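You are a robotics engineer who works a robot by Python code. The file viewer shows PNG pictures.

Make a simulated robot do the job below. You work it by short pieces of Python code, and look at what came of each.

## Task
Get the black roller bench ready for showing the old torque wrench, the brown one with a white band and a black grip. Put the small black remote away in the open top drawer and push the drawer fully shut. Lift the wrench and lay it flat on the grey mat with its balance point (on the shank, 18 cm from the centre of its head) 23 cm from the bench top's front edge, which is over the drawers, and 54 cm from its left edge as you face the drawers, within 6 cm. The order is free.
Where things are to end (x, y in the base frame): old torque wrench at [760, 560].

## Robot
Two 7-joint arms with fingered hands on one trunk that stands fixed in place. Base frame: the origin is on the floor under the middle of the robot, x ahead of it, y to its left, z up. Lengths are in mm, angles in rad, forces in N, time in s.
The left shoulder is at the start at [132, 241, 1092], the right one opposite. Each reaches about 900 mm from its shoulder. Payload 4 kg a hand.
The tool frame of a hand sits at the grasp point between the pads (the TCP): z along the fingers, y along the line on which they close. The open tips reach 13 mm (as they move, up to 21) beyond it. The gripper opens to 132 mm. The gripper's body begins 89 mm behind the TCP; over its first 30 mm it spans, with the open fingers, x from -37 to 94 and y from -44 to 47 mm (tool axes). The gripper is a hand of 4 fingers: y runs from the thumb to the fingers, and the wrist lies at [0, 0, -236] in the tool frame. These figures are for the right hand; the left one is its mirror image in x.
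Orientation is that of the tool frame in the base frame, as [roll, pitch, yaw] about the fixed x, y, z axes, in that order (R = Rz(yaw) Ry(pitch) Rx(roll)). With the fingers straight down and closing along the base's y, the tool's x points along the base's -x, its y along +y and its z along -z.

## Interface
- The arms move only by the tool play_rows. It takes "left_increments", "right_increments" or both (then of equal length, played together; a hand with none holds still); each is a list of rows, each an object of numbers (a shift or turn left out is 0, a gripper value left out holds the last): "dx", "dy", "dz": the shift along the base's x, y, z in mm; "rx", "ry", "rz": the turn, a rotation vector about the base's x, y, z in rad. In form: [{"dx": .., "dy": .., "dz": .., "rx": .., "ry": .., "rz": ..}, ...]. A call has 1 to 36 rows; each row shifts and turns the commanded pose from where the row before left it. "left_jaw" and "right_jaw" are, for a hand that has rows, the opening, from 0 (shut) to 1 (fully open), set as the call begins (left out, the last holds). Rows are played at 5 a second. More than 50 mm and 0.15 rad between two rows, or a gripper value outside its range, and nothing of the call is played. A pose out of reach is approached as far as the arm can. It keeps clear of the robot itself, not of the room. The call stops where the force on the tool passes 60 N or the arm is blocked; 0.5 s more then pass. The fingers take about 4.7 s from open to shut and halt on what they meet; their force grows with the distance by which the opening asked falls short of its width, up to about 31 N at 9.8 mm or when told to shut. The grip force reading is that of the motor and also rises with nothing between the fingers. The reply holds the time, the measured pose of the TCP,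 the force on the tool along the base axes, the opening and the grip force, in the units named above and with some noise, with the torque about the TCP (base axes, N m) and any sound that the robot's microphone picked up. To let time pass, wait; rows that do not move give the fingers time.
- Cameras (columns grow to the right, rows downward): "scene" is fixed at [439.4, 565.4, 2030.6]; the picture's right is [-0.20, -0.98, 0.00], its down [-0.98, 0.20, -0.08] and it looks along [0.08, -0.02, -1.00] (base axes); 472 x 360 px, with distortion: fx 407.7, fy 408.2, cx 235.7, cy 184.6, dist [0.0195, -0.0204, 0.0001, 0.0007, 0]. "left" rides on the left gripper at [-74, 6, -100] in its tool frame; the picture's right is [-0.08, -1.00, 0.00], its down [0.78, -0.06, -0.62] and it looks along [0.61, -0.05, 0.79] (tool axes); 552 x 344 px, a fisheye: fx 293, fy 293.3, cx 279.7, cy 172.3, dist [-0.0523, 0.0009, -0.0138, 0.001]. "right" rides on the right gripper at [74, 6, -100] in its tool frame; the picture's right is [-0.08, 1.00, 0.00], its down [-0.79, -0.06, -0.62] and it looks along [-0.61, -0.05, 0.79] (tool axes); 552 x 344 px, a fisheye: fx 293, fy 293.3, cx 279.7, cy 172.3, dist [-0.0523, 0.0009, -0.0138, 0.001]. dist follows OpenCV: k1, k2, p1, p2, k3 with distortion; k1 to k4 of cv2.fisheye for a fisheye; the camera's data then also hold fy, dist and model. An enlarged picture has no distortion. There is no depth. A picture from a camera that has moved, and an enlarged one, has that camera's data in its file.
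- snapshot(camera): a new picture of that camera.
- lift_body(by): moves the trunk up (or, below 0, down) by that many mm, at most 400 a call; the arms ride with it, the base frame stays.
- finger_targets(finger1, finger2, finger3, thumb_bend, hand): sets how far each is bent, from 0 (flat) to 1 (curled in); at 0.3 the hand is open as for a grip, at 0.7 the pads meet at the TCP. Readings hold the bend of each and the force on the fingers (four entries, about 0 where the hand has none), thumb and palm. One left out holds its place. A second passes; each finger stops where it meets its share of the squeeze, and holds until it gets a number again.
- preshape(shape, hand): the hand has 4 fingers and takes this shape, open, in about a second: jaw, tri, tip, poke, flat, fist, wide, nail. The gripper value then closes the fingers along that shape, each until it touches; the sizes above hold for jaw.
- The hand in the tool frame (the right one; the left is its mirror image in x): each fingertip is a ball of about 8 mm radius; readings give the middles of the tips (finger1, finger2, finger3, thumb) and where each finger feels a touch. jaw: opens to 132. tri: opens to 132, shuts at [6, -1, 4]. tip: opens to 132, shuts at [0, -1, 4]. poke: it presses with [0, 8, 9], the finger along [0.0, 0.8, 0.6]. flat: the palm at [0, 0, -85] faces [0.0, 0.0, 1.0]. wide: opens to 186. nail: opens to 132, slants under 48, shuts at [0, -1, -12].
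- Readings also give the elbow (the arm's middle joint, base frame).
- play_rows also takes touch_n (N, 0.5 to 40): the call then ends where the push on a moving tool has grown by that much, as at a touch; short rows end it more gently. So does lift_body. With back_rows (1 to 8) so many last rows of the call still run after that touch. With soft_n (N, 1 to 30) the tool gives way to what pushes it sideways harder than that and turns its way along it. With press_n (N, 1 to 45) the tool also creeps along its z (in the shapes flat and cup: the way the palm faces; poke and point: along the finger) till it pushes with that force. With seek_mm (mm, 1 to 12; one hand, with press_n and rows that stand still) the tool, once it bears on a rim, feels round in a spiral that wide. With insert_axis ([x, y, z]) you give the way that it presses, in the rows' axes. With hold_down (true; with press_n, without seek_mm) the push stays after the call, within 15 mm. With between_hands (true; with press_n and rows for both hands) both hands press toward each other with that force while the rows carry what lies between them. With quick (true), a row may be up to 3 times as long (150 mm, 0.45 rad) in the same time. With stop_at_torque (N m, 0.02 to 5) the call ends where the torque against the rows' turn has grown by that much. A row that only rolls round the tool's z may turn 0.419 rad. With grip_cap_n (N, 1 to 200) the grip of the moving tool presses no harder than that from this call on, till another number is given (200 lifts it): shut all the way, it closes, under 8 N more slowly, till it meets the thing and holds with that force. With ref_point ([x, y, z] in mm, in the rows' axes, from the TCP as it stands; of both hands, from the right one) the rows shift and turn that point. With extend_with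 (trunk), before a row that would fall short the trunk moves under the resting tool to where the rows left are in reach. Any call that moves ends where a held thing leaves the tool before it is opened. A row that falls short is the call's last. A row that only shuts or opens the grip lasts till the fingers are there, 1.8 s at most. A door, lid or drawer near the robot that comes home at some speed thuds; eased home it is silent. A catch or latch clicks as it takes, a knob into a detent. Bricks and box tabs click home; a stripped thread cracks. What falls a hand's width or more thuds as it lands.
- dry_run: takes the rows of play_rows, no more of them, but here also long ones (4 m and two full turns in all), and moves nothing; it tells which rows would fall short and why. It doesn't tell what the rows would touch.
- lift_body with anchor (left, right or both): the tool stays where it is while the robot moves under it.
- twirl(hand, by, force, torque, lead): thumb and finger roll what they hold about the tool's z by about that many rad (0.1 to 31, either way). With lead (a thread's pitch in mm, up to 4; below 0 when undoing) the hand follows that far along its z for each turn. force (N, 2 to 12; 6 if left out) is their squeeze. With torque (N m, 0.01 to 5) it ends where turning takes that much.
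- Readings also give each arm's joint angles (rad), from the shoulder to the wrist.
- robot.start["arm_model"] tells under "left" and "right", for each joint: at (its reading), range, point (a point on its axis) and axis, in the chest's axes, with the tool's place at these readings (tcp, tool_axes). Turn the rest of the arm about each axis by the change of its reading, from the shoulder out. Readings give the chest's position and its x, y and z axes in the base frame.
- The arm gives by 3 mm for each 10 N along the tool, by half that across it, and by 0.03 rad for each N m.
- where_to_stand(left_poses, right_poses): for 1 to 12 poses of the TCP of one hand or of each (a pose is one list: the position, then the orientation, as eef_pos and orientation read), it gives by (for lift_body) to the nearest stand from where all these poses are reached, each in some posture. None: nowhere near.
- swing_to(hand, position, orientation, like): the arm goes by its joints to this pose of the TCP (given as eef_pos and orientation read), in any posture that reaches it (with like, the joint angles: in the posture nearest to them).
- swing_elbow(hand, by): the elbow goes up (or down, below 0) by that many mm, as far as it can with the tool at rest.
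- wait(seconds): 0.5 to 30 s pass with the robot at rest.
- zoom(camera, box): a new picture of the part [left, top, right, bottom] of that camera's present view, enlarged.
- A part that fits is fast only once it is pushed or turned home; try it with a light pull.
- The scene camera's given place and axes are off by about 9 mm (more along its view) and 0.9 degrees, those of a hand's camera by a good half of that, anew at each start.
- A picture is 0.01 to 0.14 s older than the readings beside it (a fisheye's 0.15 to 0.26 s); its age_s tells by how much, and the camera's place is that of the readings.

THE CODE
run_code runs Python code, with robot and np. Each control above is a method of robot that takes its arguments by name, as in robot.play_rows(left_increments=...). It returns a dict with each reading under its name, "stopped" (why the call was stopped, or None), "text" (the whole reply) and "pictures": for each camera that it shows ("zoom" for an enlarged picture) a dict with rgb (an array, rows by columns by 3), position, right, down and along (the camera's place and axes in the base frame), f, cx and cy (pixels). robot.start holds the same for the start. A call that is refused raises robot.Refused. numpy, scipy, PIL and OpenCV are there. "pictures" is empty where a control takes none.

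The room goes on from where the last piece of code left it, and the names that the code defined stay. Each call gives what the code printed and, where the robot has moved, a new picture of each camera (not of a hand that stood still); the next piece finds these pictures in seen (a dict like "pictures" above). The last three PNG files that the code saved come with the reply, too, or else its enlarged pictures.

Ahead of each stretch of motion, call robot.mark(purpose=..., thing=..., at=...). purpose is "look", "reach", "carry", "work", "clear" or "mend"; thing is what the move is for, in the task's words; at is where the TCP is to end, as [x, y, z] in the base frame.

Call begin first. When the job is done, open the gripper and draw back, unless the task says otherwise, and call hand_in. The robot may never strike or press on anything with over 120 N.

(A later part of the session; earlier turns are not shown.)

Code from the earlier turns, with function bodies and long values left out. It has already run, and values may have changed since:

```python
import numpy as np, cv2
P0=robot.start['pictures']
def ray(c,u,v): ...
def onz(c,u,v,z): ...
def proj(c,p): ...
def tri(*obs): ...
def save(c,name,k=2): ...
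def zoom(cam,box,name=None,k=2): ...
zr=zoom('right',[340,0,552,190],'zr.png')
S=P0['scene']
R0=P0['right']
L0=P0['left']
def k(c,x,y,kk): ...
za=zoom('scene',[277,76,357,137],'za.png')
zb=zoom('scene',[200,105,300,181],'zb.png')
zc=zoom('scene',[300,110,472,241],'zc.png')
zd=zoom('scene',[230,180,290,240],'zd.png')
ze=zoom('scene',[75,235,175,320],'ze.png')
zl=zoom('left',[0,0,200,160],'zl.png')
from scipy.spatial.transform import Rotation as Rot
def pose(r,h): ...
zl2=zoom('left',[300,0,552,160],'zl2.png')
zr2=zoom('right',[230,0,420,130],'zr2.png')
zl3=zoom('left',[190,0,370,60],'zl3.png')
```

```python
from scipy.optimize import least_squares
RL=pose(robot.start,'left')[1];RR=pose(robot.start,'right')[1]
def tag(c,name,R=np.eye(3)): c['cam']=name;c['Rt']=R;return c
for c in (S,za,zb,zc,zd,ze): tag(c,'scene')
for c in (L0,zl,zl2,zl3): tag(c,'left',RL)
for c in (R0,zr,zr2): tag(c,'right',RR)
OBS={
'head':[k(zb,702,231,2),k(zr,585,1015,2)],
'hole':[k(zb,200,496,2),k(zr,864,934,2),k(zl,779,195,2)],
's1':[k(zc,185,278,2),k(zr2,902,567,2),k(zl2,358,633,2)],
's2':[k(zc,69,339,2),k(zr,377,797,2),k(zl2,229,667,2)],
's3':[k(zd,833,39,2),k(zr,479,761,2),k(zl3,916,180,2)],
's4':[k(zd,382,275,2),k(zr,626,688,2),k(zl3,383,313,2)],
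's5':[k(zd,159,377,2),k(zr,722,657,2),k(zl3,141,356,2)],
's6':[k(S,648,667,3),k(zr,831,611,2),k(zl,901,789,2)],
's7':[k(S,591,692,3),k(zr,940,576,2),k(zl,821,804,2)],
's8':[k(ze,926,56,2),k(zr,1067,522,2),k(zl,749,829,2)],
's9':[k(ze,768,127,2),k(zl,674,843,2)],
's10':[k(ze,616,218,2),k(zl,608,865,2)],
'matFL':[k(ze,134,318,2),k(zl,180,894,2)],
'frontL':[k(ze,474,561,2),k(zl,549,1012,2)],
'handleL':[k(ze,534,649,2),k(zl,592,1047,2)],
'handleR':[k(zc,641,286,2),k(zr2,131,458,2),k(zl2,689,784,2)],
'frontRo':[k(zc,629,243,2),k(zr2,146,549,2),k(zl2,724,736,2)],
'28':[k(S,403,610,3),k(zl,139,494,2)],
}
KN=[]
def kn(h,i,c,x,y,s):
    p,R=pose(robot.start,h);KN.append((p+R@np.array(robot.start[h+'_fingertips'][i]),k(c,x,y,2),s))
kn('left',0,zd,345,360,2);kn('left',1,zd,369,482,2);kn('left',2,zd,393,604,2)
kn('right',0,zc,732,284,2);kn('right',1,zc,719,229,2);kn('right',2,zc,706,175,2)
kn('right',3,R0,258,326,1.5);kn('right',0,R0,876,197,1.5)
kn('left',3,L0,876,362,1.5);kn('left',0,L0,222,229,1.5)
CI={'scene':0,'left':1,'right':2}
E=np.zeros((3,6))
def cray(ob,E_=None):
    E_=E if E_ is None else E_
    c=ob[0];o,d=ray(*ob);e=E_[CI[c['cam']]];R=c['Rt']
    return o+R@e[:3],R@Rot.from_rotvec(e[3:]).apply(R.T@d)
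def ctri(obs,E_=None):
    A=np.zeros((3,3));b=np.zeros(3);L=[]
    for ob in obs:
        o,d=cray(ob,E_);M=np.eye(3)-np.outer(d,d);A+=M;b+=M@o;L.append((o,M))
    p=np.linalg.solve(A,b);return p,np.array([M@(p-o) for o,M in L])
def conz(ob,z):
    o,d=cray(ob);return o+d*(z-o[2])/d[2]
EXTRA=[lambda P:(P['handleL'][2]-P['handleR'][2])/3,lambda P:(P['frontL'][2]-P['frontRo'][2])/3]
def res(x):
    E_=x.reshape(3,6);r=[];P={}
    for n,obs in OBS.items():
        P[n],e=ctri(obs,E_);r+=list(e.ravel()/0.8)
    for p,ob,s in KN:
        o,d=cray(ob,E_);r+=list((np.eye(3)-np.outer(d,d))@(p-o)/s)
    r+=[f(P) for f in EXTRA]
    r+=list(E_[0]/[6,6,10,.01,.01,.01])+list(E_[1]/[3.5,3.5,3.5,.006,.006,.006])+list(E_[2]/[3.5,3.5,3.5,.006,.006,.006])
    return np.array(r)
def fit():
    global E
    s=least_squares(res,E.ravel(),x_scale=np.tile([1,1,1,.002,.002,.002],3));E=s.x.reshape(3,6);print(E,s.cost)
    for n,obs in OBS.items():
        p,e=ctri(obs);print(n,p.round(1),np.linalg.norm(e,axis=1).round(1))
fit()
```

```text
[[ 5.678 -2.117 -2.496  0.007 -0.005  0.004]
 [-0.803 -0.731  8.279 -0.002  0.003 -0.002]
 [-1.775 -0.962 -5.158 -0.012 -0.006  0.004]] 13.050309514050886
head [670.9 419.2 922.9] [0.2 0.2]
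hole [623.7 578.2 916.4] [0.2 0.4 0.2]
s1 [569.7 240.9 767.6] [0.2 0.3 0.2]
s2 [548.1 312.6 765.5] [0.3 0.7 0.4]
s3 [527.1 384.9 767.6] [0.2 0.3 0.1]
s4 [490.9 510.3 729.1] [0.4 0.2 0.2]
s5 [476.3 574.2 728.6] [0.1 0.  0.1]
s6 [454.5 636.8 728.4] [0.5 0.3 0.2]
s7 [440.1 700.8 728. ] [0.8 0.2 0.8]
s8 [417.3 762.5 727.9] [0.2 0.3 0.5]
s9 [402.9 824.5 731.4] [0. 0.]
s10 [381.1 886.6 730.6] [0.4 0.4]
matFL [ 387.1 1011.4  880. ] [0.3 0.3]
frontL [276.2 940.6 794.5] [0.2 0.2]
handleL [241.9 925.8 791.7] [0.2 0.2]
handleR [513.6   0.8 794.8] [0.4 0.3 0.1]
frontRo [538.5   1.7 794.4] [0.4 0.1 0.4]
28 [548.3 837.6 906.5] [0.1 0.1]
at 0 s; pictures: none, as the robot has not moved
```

```python
PT={n:ctri(o)[0] for n,o in OBS.items()}
e=PT['frontRo']-PT['frontL'];e[2]=0;e/=np.linalg.norm(e);nn=np.array([-e[1],e[0],0]);O=PT['matFL'].copy();O[2]=0
def B(p): return np.array([(p-O)@e,(p-O)@nn,p[2]]).round(1)
def W(a,b,z): return O+a*e+b*nn+np.array([0,0,z])
print(e,nn,np.degrees(np.arctan2(nn[1],nn[0])))
for n,p in PT.items(): print(n,B(p))
print('target',B(np.array([760,560,880.])))
for z in (875,880,885,890):
    print(z,[B(conz(o,z)) for o in (k(zr2,700,947,2),k(zr2,1000,850,2),k(zr,1100,689,2),k(zl2,0,616,2),k(zl2,920,357,2),k(zl,1100,631,2),k(zc,399,71,2),k(zd,0,263,2))])
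# remote
for z in (895,):
    print('REC',conz(k(za,463,302,2),z),'pause',conz(k(za,482,390,2),z))
    cs=[conz(k(za,x,y,2),z-3) for x,y in ((372,261),(519,233),(564,459),(418,487))]
    print(cs,np.mean(cs,0),B(np.mean(cs,0)),np.linalg.norm(cs[0]-cs[1]),np.linalg.norm(cs[1]-cs[2]))
    d=(cs[0]+cs[1]-cs[2]-cs[3]);print(np.degrees(np.arctan2(d[1],d[0])))
# drawer floor from socket base
for z in (680,690,700): print(z,B(conz(k(zr2,822,512,2),z)),B(conz(k(ze,640,207,2),z)))
print('front inner',B(conz(k(zr2,165,592,2),795)),B(conz(k(zr2,1100,211,2),795)))
print('red', [B(conz(k(zc,x,y,2),930)) for x,y in ((515,262),(360,0),(650,205))])
print('grip end',B(conz(k(S,280,678,3),900)))
print('shank',[B(conz(k(zb,x,y,2),912)) for x,y in ((175,445),(222,545),(540,262),(590,357))])
```

```text
[ 0.269 -0.963  0.   ] [0.963 0.269 0.   ] 15.607191530225547
head [646.7 114.  922.9]
hole [480.9 111.4 916.4]
s1 [791.2 -31.4 767.6]
s2 [716.3 -33.  765.5]
s3 [641.1 -33.7 767.6]
s4 [510.5 -34.8 729.1]
s5 [445.1 -31.8 728.6]
s6 [378.9 -35.9 728.4]
s7 [313.4 -32.6 728. ]
s8 [247.9 -37.9 727.9]
s9 [184.2 -35.1 731.4]
s10 [118.6 -39.3 730.6]
matFL [  0.   0. 880.]
frontL [  38.4 -125.9  794.5]
handleL [  43.3 -162.9  791.7]
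handleR [1007.4 -150.1  794.8]
frontRo [1013.2 -125.9  794.4]
28 [210.8 108.5 906.5]
target [535.1 237.7 880. ]
875 [array([891.9,  15. , 875. ]), array([808. ,  13.7, 875. ]), array([382.4,   8.6, 875. ]), array([573.7,   7.3, 875. ]), array([919.2,  10.1, 875. ]), array([550.9,   6.9, 875. ]), array([913.2,  11.9, 875. ]), array([423.8,   5.5, 875. ])]
880 [array([892.8,  11.7, 880. ]), array([810.1,  10.5, 880. ]), array([390.7,   5.4, 880. ]), array([573.5,   6.9, 880. ]), array([913.7,   9.5, 880. ]), array([551. ,   6.4, 880. ]), array([911.2,  11.6, 880. ]), array([423.9,   5.2, 880. ])]
885 [array([893.6,   8.5, 885. ]), array([812.2,   7.2, 885. ]), array([398.9,   2.2, 885. ]), array([573.2,   6.4, 885. ]), array([908.2,   9. , 885. ]), array([551.1,   6. , 885. ]), array([909.1,  11.2, 885. ]), array([424. ,   4.9, 885. ])]
890 [array([894.5,   5.2, 890. ]), array([814.2,   4. , 890. ]), array([407.2,  -1. , 890. ]), array([573. ,   5.9, 890. ]), array([902.7,   8.5, 890. ]), array([551.2,   5.5, 890. ]), array([907.1,  10.9, 890. ]), array([424.1,   4.6, 890. ])]
REC [731.24  283.844 895.   ] pause [709.153 283.925 895.   ]
[array([746.236, 302.55 , 892.   ]), array([746.051, 266.22 , 892.   ]), array([689.377, 267.397, 892.   ]), array([689.53 , 303.335, 892.   ])] [717.798 284.875 892.   ] [788.7 123.  892. ] 36.329965332281205 56.685550703713005
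-0.9913820447731363
680 [787.5 -27.1 680. ] [116.  -39.1 680. ]
690 [790.6 -30.5 690. ] [118.4 -39.3 690. ]
700 [793.6 -33.9 700. ] [120.9 -39.5 700. ]
front inner [1012.4 -112.8  795. ] [ 746.4 -115.1  795. ]
red [array([ 896.2, -102.4,  930. ]), array([890.8,  48.9, 930. ]), array([ 969.6, -107.5,  930. ])]
grip end [ 81.7 104.3 900. ]
shank [array([481.2, 128.7, 912. ]), array([480.2,  96. , 912. ]), array([601.7, 128.9, 912. ]), array([601.9,  97. , 912. ])]
at 0 s; pictures: none, as the robot has not moved
```

```python
ang=np.radians(16.1);nn=np.array([np.cos(ang),np.sin(ang),0]);e=np.array([np.sin(ang),-np.cos(ang),0])
for n in ('frontL','frontRo','handleL','handleR','s3','s4','hole','head','28'): print(n,B(PT[n]))
print('target',B(np.array([760,560,880.])))
Rdown=np.diag([-1.,1,-1])
def Ryaw(deg): return Rot.from_euler('z',deg,degrees=True).as_matrix()@Rdown
def lean(R,axis,deg): return Rot.from_rotvec(np.array(axis)*np.radians(deg)).as_matrix()@R
def P6(p,R): return [float(x) for x in p]+[float(x) for x in Rot.from_matrix(R).as_euler('xyz')]
Rb=Ryaw(16.1-90)
poses={'remote':P6([718,285,904],Ryaw(-1)),'drawer':P6(W(572,-60,712),Rb),'over':P6(W(572,-60,930),Rb),'wr':P6(W(467,108,912),Rb),'tgt':P6([760,560,912],Rb),'tgtup':P6([760,560,960],Rb),
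'push0':P6(W(525,-190,780),lean(Rb,e,50)),'push1':P6(W(525,-20,780),lean(Rb,e,50))}
print(lean(Rb,e,50))
for n,p in poses.items():
    print(n,robot.where_to_stand(left_poses=[p])['text'])
print(robot.where_to_stand(left_poses=list(poses.values()))['text'])
```

```text
frontL [  37.3 -126.2  794.5]
frontRo [1012.1 -134.6  794.4]
handleL [  41.9 -163.2  791.7]
handleR [1006.  -158.7  794.8]
s3 [640.8 -39.2 767.6]
s4 [510.2 -39.2 729.1]
hole [481.9 107.2 916.4]
head [647.7 108.4 922.9]
28 [211.7 106.7 906.5]
target [537.1 233.1 880. ]
[[-0.277  0.618  0.736]
 [ 0.961  0.178  0.212]
 [ 0.     0.766 -0.643]]
remote by: -100.0
drawer by: 0.0
over by: 0.0
wr by: -100.0
tgt by: None
tgtup by: None
push0 by: 100.0
push1 by: 0.0
by: None
at 0 s; pictures: scene
```

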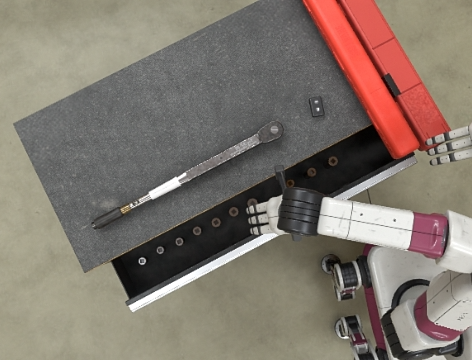

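```python
AM=robot.start['arm_model']
def chest(r): return np.array(r['chest position'],float),np.array(r['chest axes'],float).T
def fk(h,q,ch):
    m=AM[h];R=np.eye(3);t=np.zeros(3);pts=[]
    for i in range(7):
        a=np.array(m['axis'][i]);a=a/np.linalg.norm(a);p=np.array(m['point'][i]);pts.append(R@p+t)
        Ri=Rot.from_rotvec(a*(q[i]-m['at'][i])).as_matrix()
        t=t+R@(p-Ri@p);R=R@Ri
    c,C=ch
    return c+C@(R@np.array(m['tcp'])+t),C@R@np.array(m['tool_axes']).T,[c+C@p for p in pts]
CH0=chest(robot.start)
p,R,pts=fk('left',robot.start['left_joint angles'],CH0);print(p,R,np.array(pts))
def ik(h,p,R,q0,ch,w=0.01):
    rg=np.array(AM[h]['range']);q0=np.clip(q0,rg[:,0]+1e-3,rg[:,1]-1e-3)
    def f(q):
        pp,RR_,_=fk(h,q,ch);return np.r_[pp-p,300*Rot.from_matrix(RR_@R.T).as_rotvec(),w*(q-q0)]
    s=least_squares(f,q0,bounds=(rg[:,0],rg[:,1]));return s.x,np.linalg.norm(s.fun[:6])
for q4 in (0.035,0.2,0.4,0.6,0.8,1.0):
    q=np.array(robot.start['left_joint angles']);q[3]=q4;pts=fk('left',q,CH0)[2];print(q4,np.linalg.norm(pts[5]-pts[1]))
def rows_to(p0,R0_,p1,R1,step=40,rstep=0.12,n=None):
    dp=np.array(p1,float)-p0;rv=Rot.from_matrix(R1@R0_.T).as_rotvec()
    n=n or max(1,int(np.ceil(max(np.linalg.norm(dp)/step,np.linalg.norm(rv)/rstep))))
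    return [dict(zip(('dx','dy','dz','rx','ry','rz'),map(float,np.r_[dp,rv]/n))) for _ in range(n)]
p0,Rc=pose(robot.start,'left')
rows=rows_to(p0,Rc,[718,285,980],Ryaw(-1))+rows_to(np.array([718,285,980.]),Ryaw(-1),[718,285,904],Ryaw(-1))
print(len(rows),robot.dry_run(left_increments=rows)['text'])
for L in (5,10,15,20,25,30):
    print(L,robot.where_to_stand(left_poses=[P6([760,560,912],lean(Rb,e,L)),P6([760,560,950],lean(Rb,e,L))])['text'])
```

```text
[ 440.039  459.941 1112.064] [[-1.     0.002  0.   ]
 [ 0.002  1.    -0.001]
 [-0.    -0.001 -1.   ]] [[ 132.642  169.1   1092.582]
 [ 132.642  240.1   1092.582]
 [ 180.858  211.803 1179.082]
 [ 308.042  172.496 1381.35 ]
 [ 362.063  263.314 1387.713]
 [ 440.02   460.205 1348.349]
 [ 439.981  460.144 1293.357]]
0.035 660.97389377611
0.2 662.7882729580243
0.4 658.9538248678845
0.6 648.5461032087442
0.8 631.6696215533749
1.0 608.4939181348101
11 every row is in reach
left fingertips at the last pose, as now bent (base frame): [[742.0, 359.0, 899.0], [719.0, 359.0, 899.0], [696.0, 360.0, 899.0], [716.0, 209.0, 900.0]]
5 by: None
10 by: None
15 by: -100.0
20 by: -100.0
25 by: -100.0
30 by: -100.0
at 0 s; pictures: scene
```

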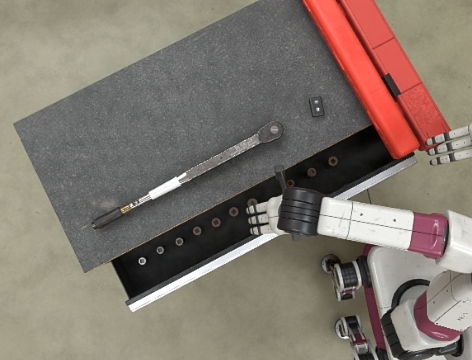

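```python
def chain(p0,R0_,wps,n=None,**kw):
    rows=[]
    for p,R in wps:
        rows+=rows_to(np.array(p0,float),R0_,p,R,n=n,**kw);p0,R0_=np.array(p,float),R
    return rows
def sim(q,p0,R0_,wps,ch,h='left'):
    q=np.array(q,float)
    for p,R in wps:
        p=np.array(p,float);rv=Rot.from_matrix(R@R0_.T).as_rotvec()
        for t in np.linspace(0,1,7)[1:]:
            q,er=ik(h,p0+(p-p0)*t,Rot.from_rotvec(rv*t).as_matrix()@R0_,q,ch,w=1.0)
        pts=fk(h,q,ch)[2];print(B(p),q.round(2),round(er,1),'elb',pts[3].round(),'wr',pts[5].round(),round(np.linalg.norm(pts[5]-pts[1])))
        p0,R0_=p,R
Rr=Ryaw(-1)
wp=[([718,285,980],Rr),([718,285,904],Rr),([718,285,950],Rr),(W(572,-62,940),Rb),(W(572,-62,712),Rb),(W(572,-62,850),Rb),(W(525,-200,850),lean(Rb,e,35)),(W(525,-200,780),lean(Rb,e,40)),(W(525,-20,780),lean(Rb,e,40)),(W(525,-70,800),lean(Rb,e,40)),(W(500,-50,960),lean(Rb,e,20))]
print(robot.dry_run(left_increments=chain(p0,Rc,wp,n=1))['text'])
sim(robot.start['left_joint angles'],p0,Rc,wp,CH0)
for L in (0,10,15,20):
    Rw=lean(Rb,e,L)
    w2=wp+[(W(467,108,960),Rw),(W(467,108,912),Rw),(W(467,108,950),Rw),([760,560,950],Rw),([760,560,912],Rw)]
    print(L,robot.dry_run(left_increments=chain(p0,Rc,w2,n=1))['text'])
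```

```text
left hand would fall short: row 7, 8, 9 (row 7: joint 4 at its end (1 is at the shoulder); short by 59.0 mm and 0.244 rad; another posture of the arm reaches the last pose; with extend_with the robot looks for a place from which the rows are in reach)
left fingertips at the last pose, as now bent (base frame): [[552.0, 515.0, 980.0], [545.0, 537.0, 980.0], [539.0, 560.0, 980.0], [410.0, 498.0, 930.0]]
[789.7 116.5 980. ] [ 2.42 -0.33 -0.88  1.06  0.89 -1.43  1.05] 0.0 elb [ 430.  152. 1243.] wr [ 718.  285. 1216.] 600
[789.7 116.5 904. ] [ 2.33 -0.34 -0.84  1.14  0.94 -1.28  1.01] 0.0 elb [ 441.  146. 1214.] wr [ 718.  285. 1140.] 589
[789.7 116.5 950. ] [ 2.39 -0.34 -0.86  1.1   0.91 -1.37  1.03] 0.0 elb [ 434.  149. 1232.] wr [ 718.  285. 1186.] 595
[572. -62. 940.] [ 2.89 -0.07 -0.72  1.97  0.57 -0.84 -0.74] 0.0 elb [ 339.  237. 1368.] wr [ 486.  445. 1176.] 417
[572. -62. 712.] [ 2.46  0.28 -0.41  1.9   0.75 -0.3  -0.9 ] 0.0 elb [ 423.  347. 1244.] wr [486. 445. 948.] 433
[572. -62. 850.] [ 2.75  0.06 -0.62  2.    0.65 -0.6  -0.8 ] 0.0 elb [ 376.  277. 1334.] wr [ 486.  445. 1086.] 409
[ 525. -200.  850.] [ 2.32  0.16 -1.2   2.51  1.99 -1.47 -2.49] 54.7 elb [ 443.  323. 1219.] wr [ 230.  479. 1040.] 263
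[ 525. -200.  780.] [ 1.7   0.05 -0.98  2.51  2.6  -1.97 -2.36] 35.0 elb [ 464.  284. 1010.] wr [198. 446. 943.] 263
[525. -20. 780.] [ 1.88 -0.26 -1.14  2.23  2.56 -1.42 -1.91] 0.0 elb [ 471.  180. 1073.] wr [368. 459. 961.] 347
[525. -70. 800.] [ 1.89 -0.25 -1.15  2.39  2.55 -1.57 -2.  ] 0.0 elb [ 472.  183. 1076.] wr [320. 446. 981.] 299
[500. -50. 960.] [ 2.14 -0.26 -1.64  2.11  1.65 -1.57 -1.58] 0.0 elb [ 462.  183. 1176.] wr [ 400.  495. 1182.] 380
0 left hand would fall short: row 7, 8, 9, 15, 16 (row 7: joint 4 at its end (1 is at the shoulder); short by 59.0 mm and 0.244 rad; the last pose is in reach with the trunk moved by -100.0 mm; with extend_with the robot looks for a place from which the rows are in reach)
left fingertips at the last pose, as now bent (base frame): [[837.0, 559.0, 907.0], [830.0, 581.0, 907.0], [824.0, 603.0, 907.0], [686.0, 539.0, 908.0]]
10 left hand would fall short: row 7, 8, 9, 15, 16 (row 7: joint 4 at its end (1 is at the shoulder); short by 59.0 mm and 0.244 rad; the last pose is in reach with the trunk moved by -50.0 mm; with extend_with the robot looks for a place from which the rows are in reach)
left fingertips at the last pose, as now bent (base frame): [[836.0, 559.0, 920.0], [830.0, 581.0, 920.0], [824.0, 603.0, 920.0], [688.0, 540.0, 894.0]]
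15 left hand would fall short: row 7, 8, 9 (row 7: joint 4 at its end (1 is at the shoulder); short by 59.0 mm and 0.244 rad; another posture of the arm reaches the last pose; with extend_with the robot looks for a place from which the rows are in reach)
left fingertips at the last pose, as now bent (base frame): [[836.0, 559.0, 926.0], [829.0, 581.0, 926.0], [823.0, 603.0, 926.0], [690.0, 540.0, 888.0]]
20 left hand would fall short: row 7, 8, 9 (row 7: joint 4 at its end (1 is at the shoulder); short by 59.0 mm and 0.244 rad; another posture of the arm reaches the last pose; with extend_with the robot looks for a place from which the rows are in reach)
left fingertips at the last pose, as now bent (base frame): [[834.0, 558.0, 932.0], [828.0, 580.0, 932.0], [821.0, 602.0, 932.0], [692.0, 541.0, 882.0]]
at 0 s; pictures: scene
```

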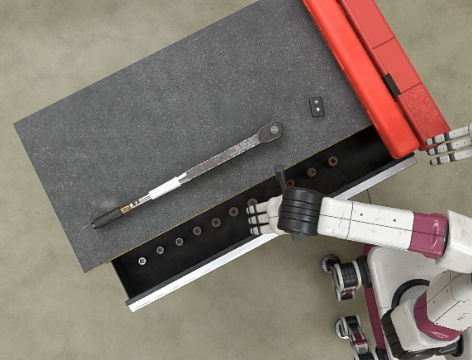

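```python
from scipy.spatial.transform import Slerp
from scipy.ndimage import gaussian_filter1d
def path(p0,R0_,wps,v=40,w=0.12,rnd=15,nmin=2):
    Ps=[np.array(p0,float)]+[np.array(p,float) for p,_ in wps];Rs=[R0_]+[R for _,R in wps]
    L=[max(np.linalg.norm(Ps[i+1]-Ps[i]),v/w*Rot.from_matrix(Rs[i+1]@Rs[i].T).magnitude(),1e-3) for i in range(len(wps))]
    s=np.r_[0,np.cumsum(L)];N=600;u=np.linspace(0,s[-1],N)
    X=np.stack([np.interp(u,s,[p[j] for p in Ps]) for j in range(3)],1)
    if rnd and len(wps)>1:
        Xe=np.r_[2*X[0]-X[:0:-1],X,2*X[-1]-X[-2::-1]];X=gaussian_filter1d(Xe,rnd/s[-1]*N,axis=0)[N-1:2*N-1]
    sl=Slerp(s,Rot.from_matrix(Rs))
    n=nmin
    while True:
        wts=np.array([min(1,(i+.7)/2.2,(n-i-.4)/2.4) for i in range(n)])
        if s[-1]*wts.max()/wts.sum()<=v: break
        n+=1
    t=np.clip(np.r_[0,np.cumsum(wts)]/wts.sum()*s[-1],0,s[-1])
    Q=np.stack([np.interp(t,u,X[:,j]) for j in range(3)],1);Rq=sl(t)
    return [dict(zip(('dx','dy','dz','rx','ry','rz'),map(float,np.r_[Q[i+1]-Q[i],(Rq[i+1]*Rq[i].inv()).as_rotvec()]))) for i in range(n)]
last=robot.start
def show(r):
    global last;last=r
    print('stop',r['stopped'],'t',r['clock'],'B',B(np.array(r['left_eef_pos'])))
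    for kk in ('left_eef_pos','left_orientation','left_contact_force','left_moment','left_width','left_grasp_force','left_finger forces','left_fingertips','left_joint angles','left_elbow','right_eef_pos','chest position'): print(' ',kk,r.get(kk))
    for kk in r:
        if kk not in robot.start: print('  +',kk,r[kk])
def go(wps,v=40,w=0.12,rnd=15,hold=0,**kw):
    p,R=pose(last,'left');rows=path(p,R,wps,v,w,rnd)+[{'dx':0}]*hold
    r=robot.play_rows(left_increments=rows,**kw);show(r);return r
def lzoom(box,name): return tag(zoom('left',box,name),'left',pose(last,'left')[1])
def szoom(box,name): return tag(zoom('scene',box,name),'scene')
wps=[([690,300,1020],Rr),([718,285,965],Rr)]
print(robot.dry_run(left_increments=path(p0,Rc,wps))['text'])
robot.mark(purpose='reach',thing='small black remote',at=[718,285,904])
r=go(wps,left_jaw=0.5)
print(r['text'])
```

```text
every row is in reach
left fingertips at the last pose, as now bent (base frame): [[742.0, 359.0, 960.0], [719.0, 359.0, 960.0], [696.0, 360.0, 960.0], [716.0, 209.0, 961.0]]
stop None t 2.8 B [789.7 116.7 965.5]
  left_eef_pos [718.2, 285.0, 965.5]
  left_orientation [3.14, 0.001, 3.126]
  left_contact_force [-0.5, 0.2, 0.6]
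  left_moment [-0.01, 0.0, 0.0]
  left_width 66.2
  left_grasp_force 0.1
  left_finger forces [0.0, 0.1, 0.0, 0.0, 0.0, 0.0]
  left_fingertips [[-24.4, 40.4, 4.7], [-0.1, 41.1, 5.7], [22.5, 41.6, 4.8], [-0.5, -42.7, 4.1]]
  left_joint angles [2.499, -0.25, -0.639, 1.091, 0.675, -1.304, 1.129]
  left_elbow [424.9, 174.0, 1258.5]
  right_eef_pos [512.8, 34.1, 1115.4]
  chest position [114.1, -1.0, 1098.6]
  + left joints allow a turn about the tool's z of [4.887, -0.524]
clock: 2.8
left_eef_pos: [718.2, 285.0, 965.5]
left_orientation: [3.14, 0.001, 3.126]
left_contact_force: [-0.5, 0.2, 0.6]
left_moment: [-0.01, 0.0, 0.0]
left_width: 66.2
left_grasp_force: 0.1
left_shape: jaw
left_bend: [0.5, 0.5, 0.5, 0.5]
left_finger forces: [0.0, 0.1, 0.0, 0.0, 0.0, 0.0]
left_fingertips: [[-24.4, 40.4, 4.7], [-0.1, 41.1, 5.7], [22.5, 41.6, 4.8], [-0.5, -42.7, 4.1]]
left_joint angles: [2.499, -0.25, -0.639, 1.091, 0.675, -1.304, 1.129]
left_elbow: [424.9, 174.0, 1258.5]
right_eef_pos: [512.8, 34.1, 1115.4]
right_orientation: [3.139, -0.001, -3.14]
right_contact_force: [0.2, 0.1, 0.7]
right_moment: [0.01, -0.02, -0.01]
right_width: 131.9
right_grasp_force: 0.1
right_shape: jaw
right_bend: [0.3, 0.3, 0.3, 0.3]
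right_finger forces: [0.0, 0.0, 0.0, 0.0, 0.1, 0.0]
right_fingertips: [[22.9, 74.2, 4.8], [0.4, 73.6, 5.5], [-22.6, 73.4, 4.6], [0.0, -75.4, 4.3]]
right_joint angles: [2.896, 0.035, 1.019, 1.438, 2.637, 1.422, 2.581]
right_elbow: [331.4, -226.3, 1370.9]
left joints allow a turn about the tool's z of: [4.887, -0.524]
trunk travel left (down, up): [-109.0, 242.0]
chest position: [114.1, -1.0, 1098.6]
chest axes: [[0.9466, 0.0, -0.3223], [0.0, 1.0, -0.0001], [0.3223, 0.0001, 0.9466]]
at 3 s; pictures: scene, left
```

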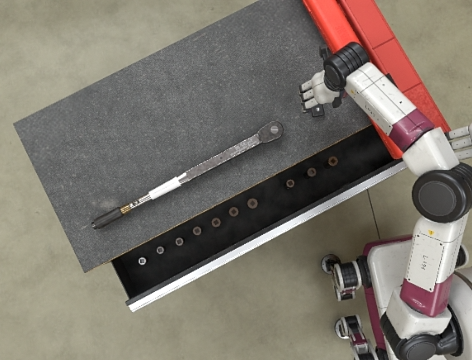

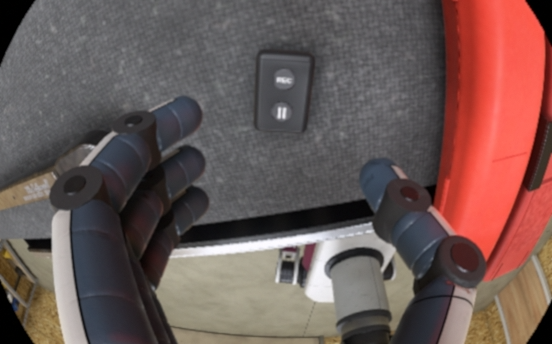

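```python
L1=tag(seen['left'],'left',pose(last,'left')[1]);st1=last
save(L1,'l1.png')
y1=lzoom([230,40,340,145],'y1.png')
y2=szoom([280,55,370,125],'y2.png')
```

```text
at 3 s; pictures: l1.png, y1.png, y2.png
```

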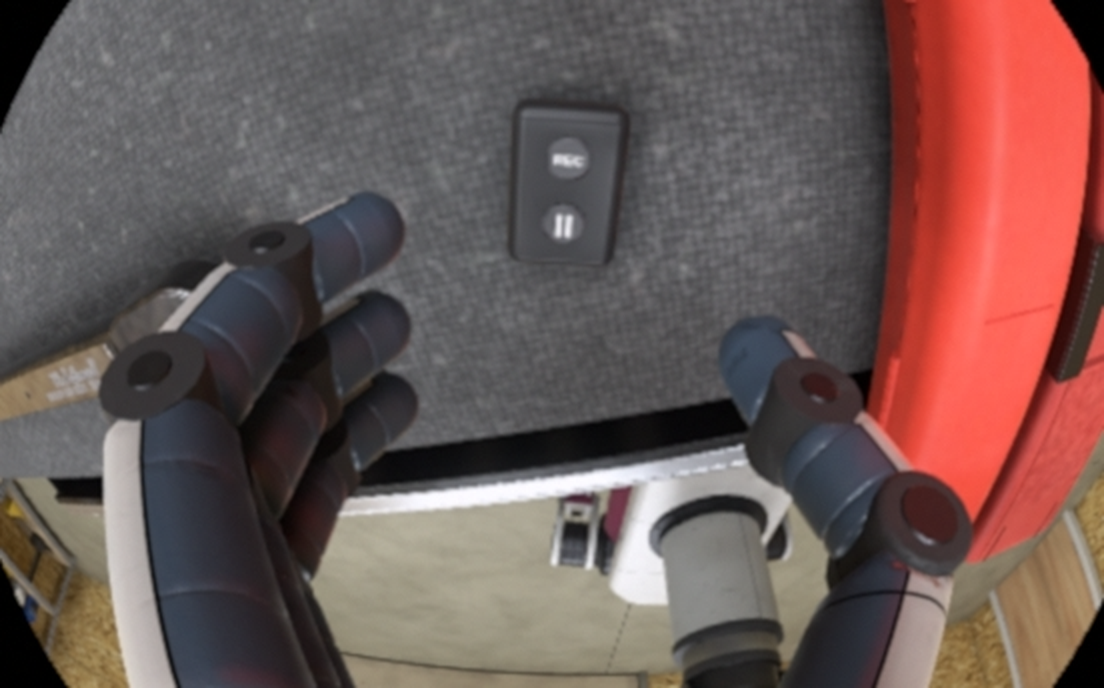

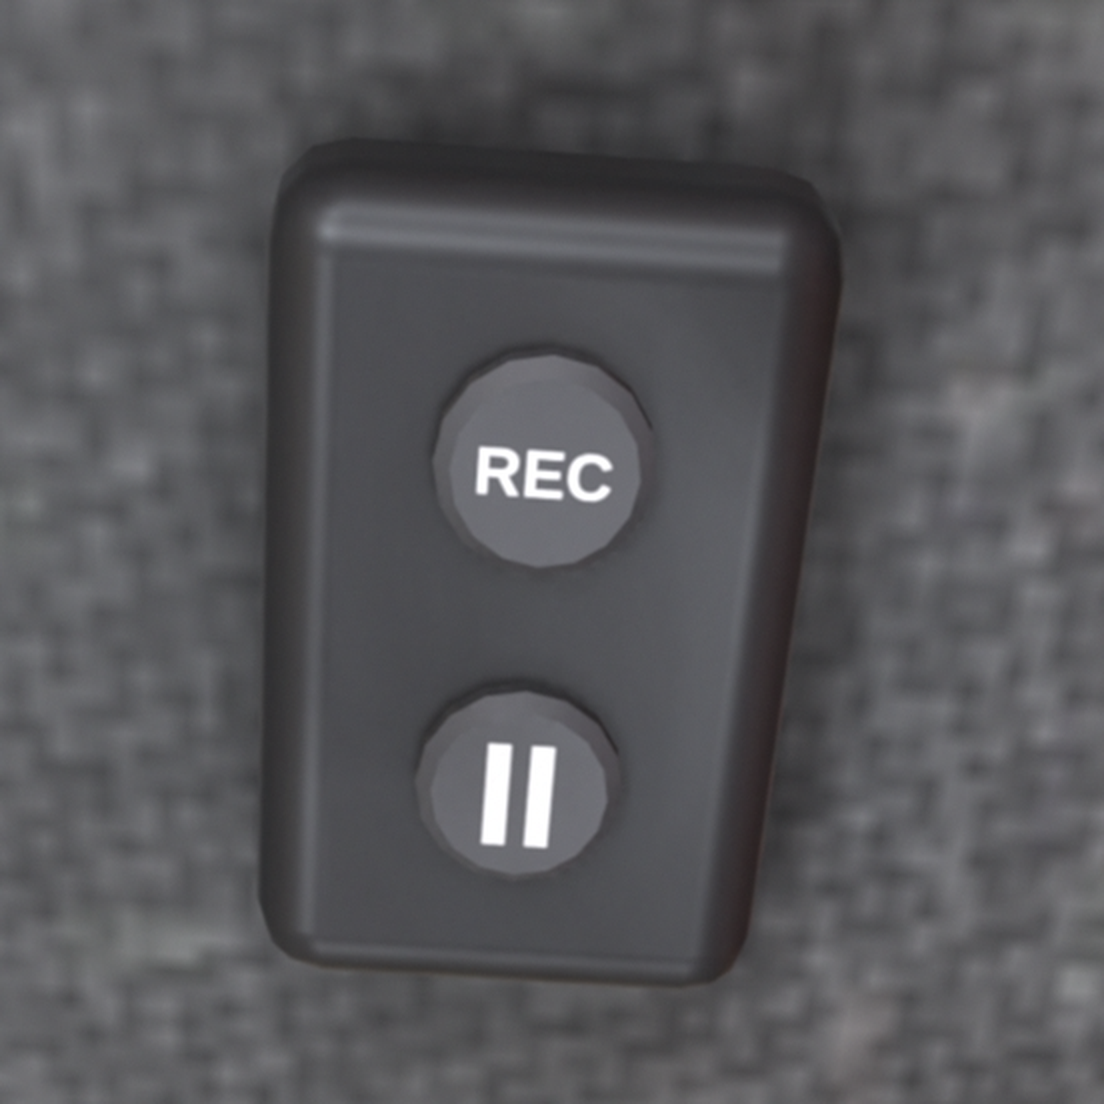

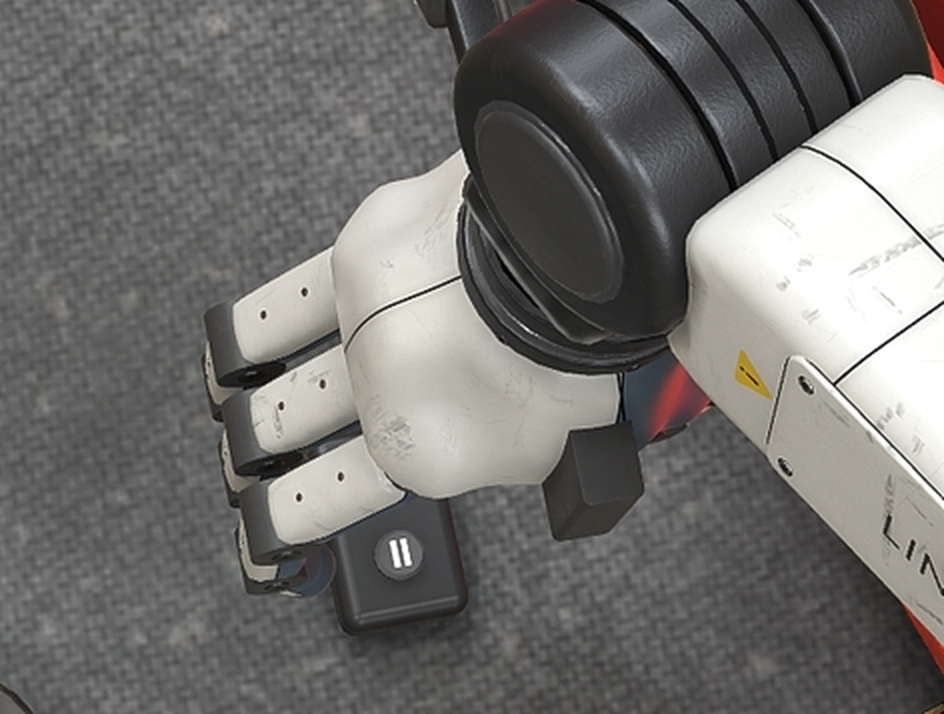

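```python
OBS['REC']=[k(za,464,301,2),k(y1,544,474,2)]
OBS['pause']=[k(za,483,389,2),k(y1,518,795,2)]
p,R=pose(st1,'left')
for i,(x,y) in enumerate(((366,230),(378,324),(390,400),(757,352))):
    KN.append((p+R@np.array(st1['left_fingertips'][i]),k(L1,x,y,2),1.5))
print(ctri(OBS['REC']),ctri(OBS['pause']))
fit()
def tool_on(ob,st,x):
    p,R=pose(st,'left');o,d=cray(ob);o=R.T@(o-p);d=R.T@d;return (o+d*(x-o[0])/d[0]).round(1)
print('f1 joints',tool_on(k(L1,267,240,2),st1,-33),tool_on(k(L1,149,370,2),st1,-33),tool_on(k(L1,100,390,2),st1,-33))
print('thumb joints',tool_on(k(L1,819,387,2),st1,-11),tool_on(k(L1,929,515,2),st1,-11),tool_on(k(L1,972,530,2),st1,-11))
print('open f1 joints',tool_on(k(L0,177,252,2),robot.start,-33),tool_on(k(L0,131,376,2),robot.start,-33))
print('open thumb joints',tool_on(k(L0,910,391,2),robot.start,-11),tool_on(k(L0,920,512,2),robot.start,-11))
for z in (886,890,894):
    cs=[conz(k(y1,x,y,2),z) for x,y in ((270,240),(842,270),(258,890),(750,915),(560,150),(500,977))];print(z,np.array(cs).round(1))
```

```text
(array([732.267, 283.993, 892.823]), array([[ 0.321,  0.938, -0.151],
       [-0.321, -0.938,  0.151]])) (array([710.128, 284.095, 892.695]), array([[ 0.284,  0.983, -0.176],
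       [-0.284, -0.983,  0.176]]))
[[ 5.391 -2.194 -1.958  0.008 -0.005  0.006]
 [-0.774 -0.935  7.994 -0.003  0.003 -0.003]
 [-2.006 -1.047 -4.931 -0.013 -0.007  0.002]] 15.332252623089563
head [671. 420. 923.] [0.2 0.2]
hole [623.5 578.8 916.6] [0.3 0.3 0.2]
s1 [570.1 241.4 767.6] [0.3 0.3 0.2]
s2 [548.3 313.1 765.5] [0.4 0.7 0.4]
s3 [527.2 385.3 767.6] [0.3 0.3 0.2]
s4 [490.8 510.8 729. ] [0.4 0.2 0.3]
s5 [476.1 574.7 728.6] [0.1 0.  0.1]
s6 [454.1 637.3 728.3] [0.5 0.3 0.3]
s7 [439.6 701.3 728. ] [0.8 0.2 0.8]
s8 [416.7 763.  727.9] [0.2 0.4 0.5]
s9 [402.1 825.  731.7] [0. 0.]
s10 [380.3 887.1 731. ] [0.4 0.4]
matFL [ 386.  1011.7  880.7] [0.3 0.3]
frontL [275.2 940.7 795. ] [0.2 0.2]
handleL [240.9 926.  792.2] [0.2 0.2]
handleR [514.4   1.1 794.5] [0.3 0.2 0.1]
frontRo [539.3   2.  794.1] [0.4 0.1 0.4]
28 [547.6 838.3 906.8] [0. 0.]
REC [732.5 284.4 893.1] [0.5 0.5]
pause [710.3 284.5 893. ] [0.5 0.5]
f1 joints [-33.   50.4 -17.8] [-33.   54.  -49.9] [-33.   60.3 -54.5]
thumb joints [-11.  -45.4 -19.1] [-11.  -57.3 -49.6] [-11.  -66.1 -53.9]
open f1 joints [-33.   65.6 -22.8] [-33.   55.2 -52. ]
open thumb joints [-11.  -68.2 -19.9] [-11.  -55.9 -49.4]
886 [[743.6 302.6 886. ]
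 [744.1 267.  886. ]
 [698.3 303.  886. ]
 [698.6 267.2 886. ]
 [750.  285.1 886. ]
 [692.2 285.  886. ]]
890 [[744.7 302.3 890. ]
 [745.2 267.5 890. ]
 [700.5 302.7 890. ]
 [700.8 267.7 890. ]
 [751.  285.2 890. ]
 [694.5 285.1 890. ]]
894 [[745.9 302.1 894. ]
 [746.4 268.1 894. ]
 [702.6 302.4 894. ]
 [703.  268.3 894. ]
 [752.  285.4 894. ]
 [696.9 285.3 894. ]]
at 3 s; pictures: none, as the robot has not moved
```

```python
RR=pose(last,'right')[1]
y3=tag(zoom('right',[420,180,552,344],'y3.png'),'right',RR)
y4=szoom([295,20,385,110],'y4.png')
y5=szoom([400,100,472,180],'y5.png')
```

```text
at 3 s; pictures: y3.png, y4.png, y5.png
```

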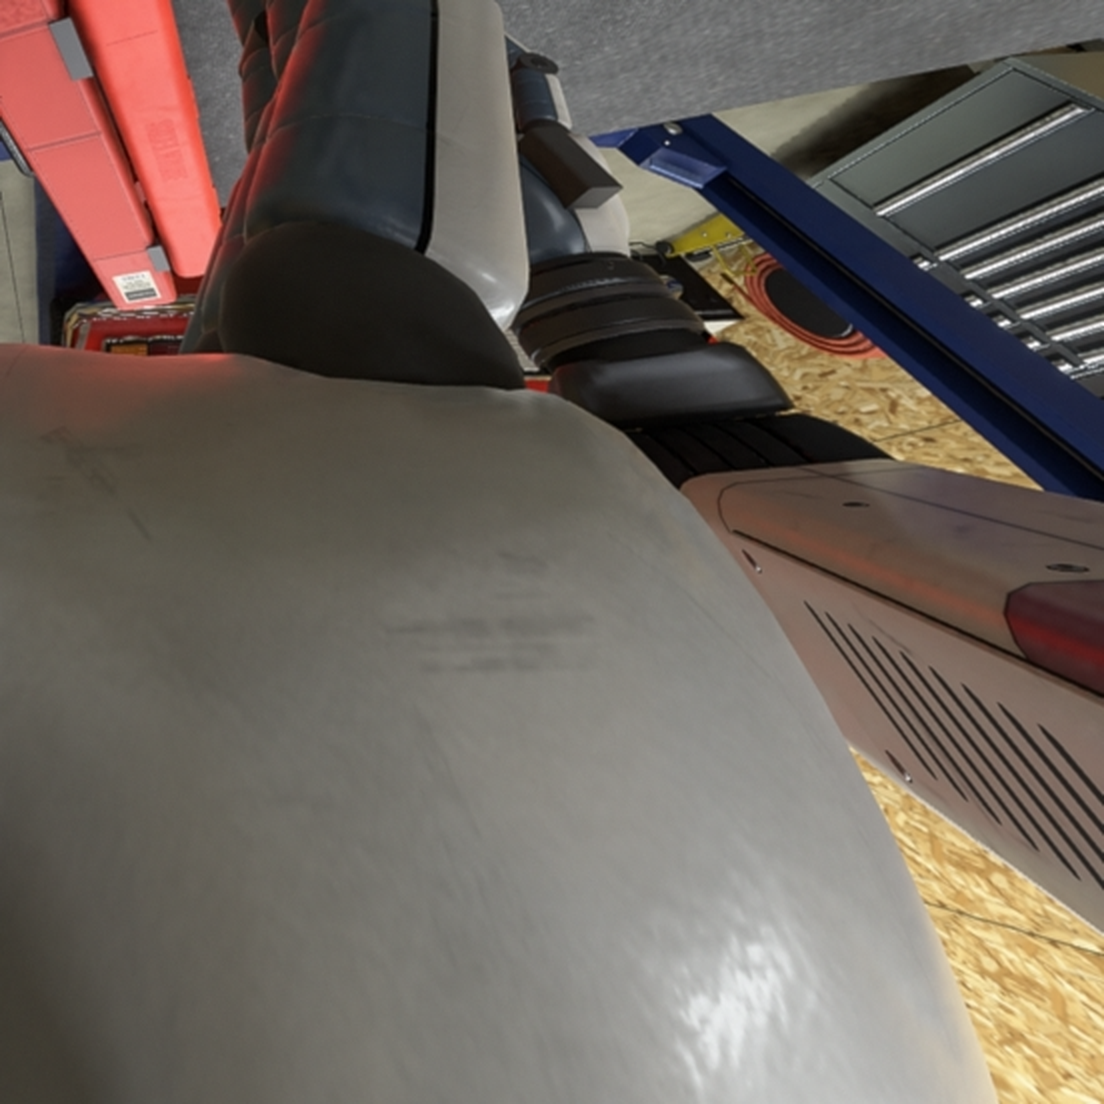

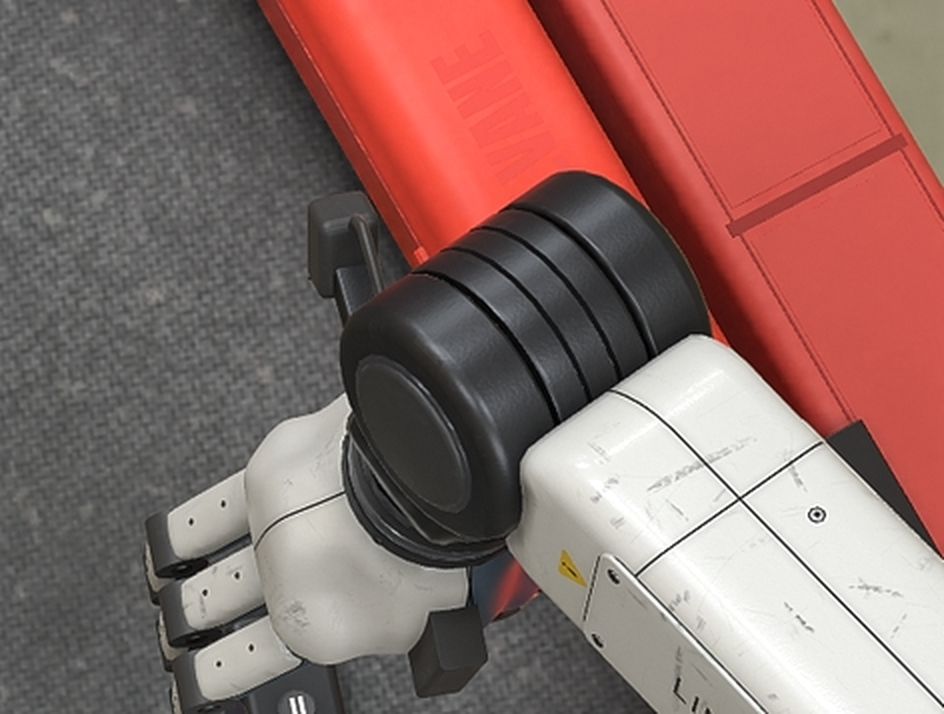

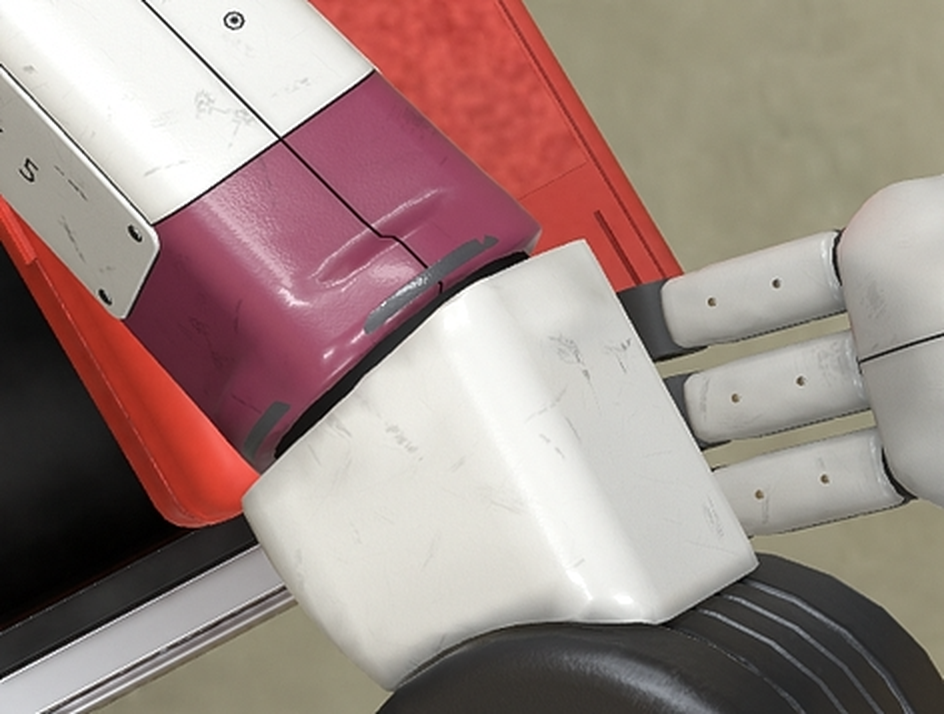

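```python
p1,R1=pose(st1,'left')
def T(p,st=None):
    a,b=pose(st or st1,'left');return (b.T@(p-a)).round(1)
for o in ([k(y2,580,505,2),k(y3,622,187,2)],[k(y2,643,490,2),k(y3,590,187,2)],[k(y2,568,432,2),k(y3,598,208,2)],[k(y2,557,540,2),k(y3,551,122,2)]):
    p,er=ctri(o);print('block',T(p),np.linalg.norm(er[0]).round(1))
def tool_ony(ob,st,y):
    p,R=pose(st,'left');o,d=cray(ob);o=R.T@(o-p);d=R.T@d;return (o+d*(y-o[1])/d[1]).round(1)
def tool_onz(ob,st,z):
    p,R=pose(st,'left');o,d=cray(ob);o=R.T@(o-p);d=R.T@d;return (o+d*(z-o[2])/d[2]).round(1)
def tool_tri(*L):
    A=np.zeros((3,3));b=np.zeros(3)
    for ob,st in L:
        p,R=pose(st,'left');o,d=cray(ob);o=R.T@(o-p);d=R.T@d;M=np.eye(3)-np.outer(d,d);A+=M;b+=M@o
    return np.linalg.solve(A,b).round(1)
print('cam outer',tool_tri((k(y4,335,194,2),st1),(k(zb,742,563,2),robot.start)))
print('cable',tool_tri((k(y4,354,219,2),st1),(k(zb,763,620,2),robot.start)))
print('cam side',[tool_ony(k(y4,x,y,2),st1,18) for x,y in ((308,205),(308,275),(320,296),(335,265))])
print('wrist ring',[tool_onz(k(y4,x,y,2),st1,-150) for x,y in ((342,465),(440,570))])
print('wrist ring r',[tool_ony(k(y3,x,y,2),st1,-22) for x,y in ((580,252),(610,312),(640,358),(660,420))])
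print('logo',[ (b,(lambda o,d:B(o+d*((b-(o-O)@nn)/(d@nn))))(*cray(k(zr2,900,748,2))),(lambda o,d:B(o+d*((b-(o-O)@nn)/(d@nn))))(*cray(k(zr2,900,840,2)))) for b in (-2,5,10,15,20,25,30)])
```

```text
block [  54.     7.8 -137.4] 0.1
block [  54.1   -6.2 -137.6] 0.9
block [  37.6    7.6 -138.1] 0.4
block [  54.     5.7 -104.8] 0.6
cam outer [ -96.4    5.7 -125.2]
cable [ -82.6    5.5 -138.6]
cam side [array([ -89.3,   18. , -138.4]), array([ -74.1,   18. , -123.3]), array([ -64.1,   18. , -131.5]), array([ -64.4,   18. , -153.4])]
wrist ring [array([  -7. ,   26.6, -150. ]), array([  28.4,    5. , -150. ])]
wrist ring r [array([  44.2,  -22. , -158.6]), array([  35.7,  -22. , -177.4]), array([  32.3,  -22. , -191.4]), array([  20.7,  -22. , -206.8])]
logo [(-2, array([812.2,  -2. , 816.7]), array([831.7,  -2. , 868.5])), (5, array([807.8,   5. , 803.7]), array([828. ,   5. , 857.2])), (10, array([804.7,  10. , 794.4]), array([825.2,  10. , 849.1])), (15, array([801.5,  15. , 785. ]), array([822.5,  15. , 840.9])), (20, array([798.4,  20. , 775.7]), array([819.8,  20. , 832.8])), (25, array([795.2,  25. , 766.4]), array([817.1,  25. , 824.7])), (30, array([792.1,  30. , 757.1]), array([814.4,  30. , 816.6]))]
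at 3 s; pictures: none, as the robot has not moved
```

```python
Rr=Ryaw(0)
robot.mark(purpose='reach',thing='small black remote',at=[721,285.5,894])
r=go([([721.2,285.5,903],Rr)],v=25,left_jaw=0.42)
r=robot.play_rows(left_increments=[{'dz':-2}]*7+[{'dz':1.0}],touch_n=2.5,back_rows=1);show(r)
```

```text
stop None t 4.1 B [790.1 119.8 902. ]
  left_eef_pos [721.3, 285.5, 902.0]
  left_orientation [3.141, 0.001, 3.136]
  left_contact_force [-1.5, 0.6, 0.4]
  left_moment [0.03, 0.0, 0.01]
  left_width 55.4
  left_grasp_force 0.1
  left_finger forces [0.0, 0.0, 0.0, 0.0, 0.1, 0.1]
  left_fingertips [[-22.9, 34.6, 5.0], [-0.8, 35.3, 5.3], [23.1, 35.1, 4.5], [-0.4, -37.8, 2.9]]
  left_joint angles [2.416, -0.246, -0.607, 1.126, 0.696, -1.183, 1.127]
  left_elbow [437.5, 175.8, 1235.8]
  right_eef_pos [512.8, 34.0, 1115.3]
  chest position [114.1, -1.1, 1098.5]
  + left joints allow a turn about the tool's z of [4.887, -0.524]
stop None t 6.4 B [789.8 119.  893.7]
  left_eef_pos [720.4, 285.6, 893.7]
  left_orientation [3.139, 0.0, 3.138]
  left_contact_force [0.2, 0.0, 1.3]
  left_moment [0.05, 0.05, -0.05]
  left_width 55.4
  left_grasp_force 0.0
  left_finger forces [0.0, 0.3, 0.6, 0.1, 0.0, 0.0]
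  left_fingertips [[-22.7, 36.1, 4.5], [-0.2, 35.8, 4.7], [22.5, 35.8, 4.9], [-0.4, -37.8, 2.9]]
  left_joint angles [2.407, -0.246, -0.602, 1.129, 0.698, -1.168, 1.126]
  left_elbow [440.0, 173.7, 1232.4]
  right_eef_pos [512.8, 34.1, 1115.0]
  chest position [114.2, -1.1, 1098.5]
  + left_touch [None, None, [24.7, 36.9, 14.5], None]
  + left joints allow a turn about the tool's z of [4.887, -0.698]
  + a touch in row 7; it went on from row 8
at 6 s; pictures: scene, left
```

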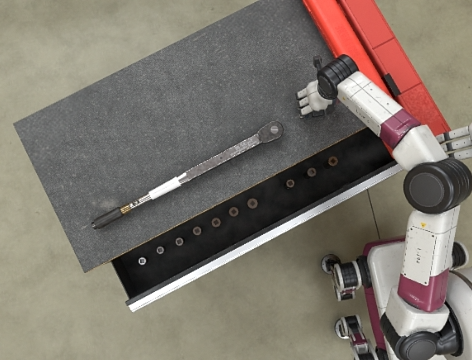

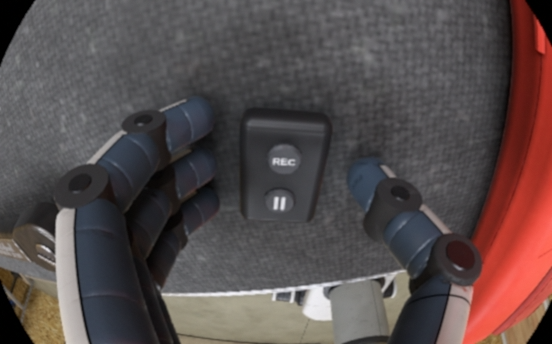

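```python
r=robot.play_rows(left_increments=[{'dz':0.4},{'dz':0},{'dz':0},{'dz':0},{'dz':0}],left_jaw=0.15,grip_cap_n=12);show(r)
```

```text
stop None t 8.2 B [789.6 118.8 893.9]
  left_eef_pos [720.2, 285.7, 893.9]
  left_orientation [3.141, 0.0, 3.138]
  left_contact_force [-0.3, 0.7, 0.6]
  left_moment [-0.01, 0.0, 0.02]
  left_width 32.5
  left_grasp_force 11.9
  left_finger forces [4.0, 3.5, 3.9, 0.1, 11.3, 0.0]
  left_fingertips [[-23.0, 23.7, 4.6], [0.2, 23.9, 4.9], [22.8, 23.1, 5.1], [-0.2, -25.8, 3.3]]
  left_joint angles [2.407, -0.244, -0.602, 1.131, 0.698, -1.168, 1.126]
  left_elbow [438.2, 175.4, 1232.0]
  right_eef_pos [512.8, 34.0, 1115.2]
  chest position [114.2, -1.1, 1098.5]
  + left_mean force [0.0, 0.14, -0.21]
  + left_touch [[-23.2, 18.7, 4.8], [0.2, 18.6, 5.1], [23.2, 18.3, 4.6], [0.4, -17.5, 3.3]]
  + right_mean force [-0.12, 0.14, 0.17]
  + left joints allow a turn about the tool's z of [4.887, -0.698]
at 8 s; pictures: scene, left
```

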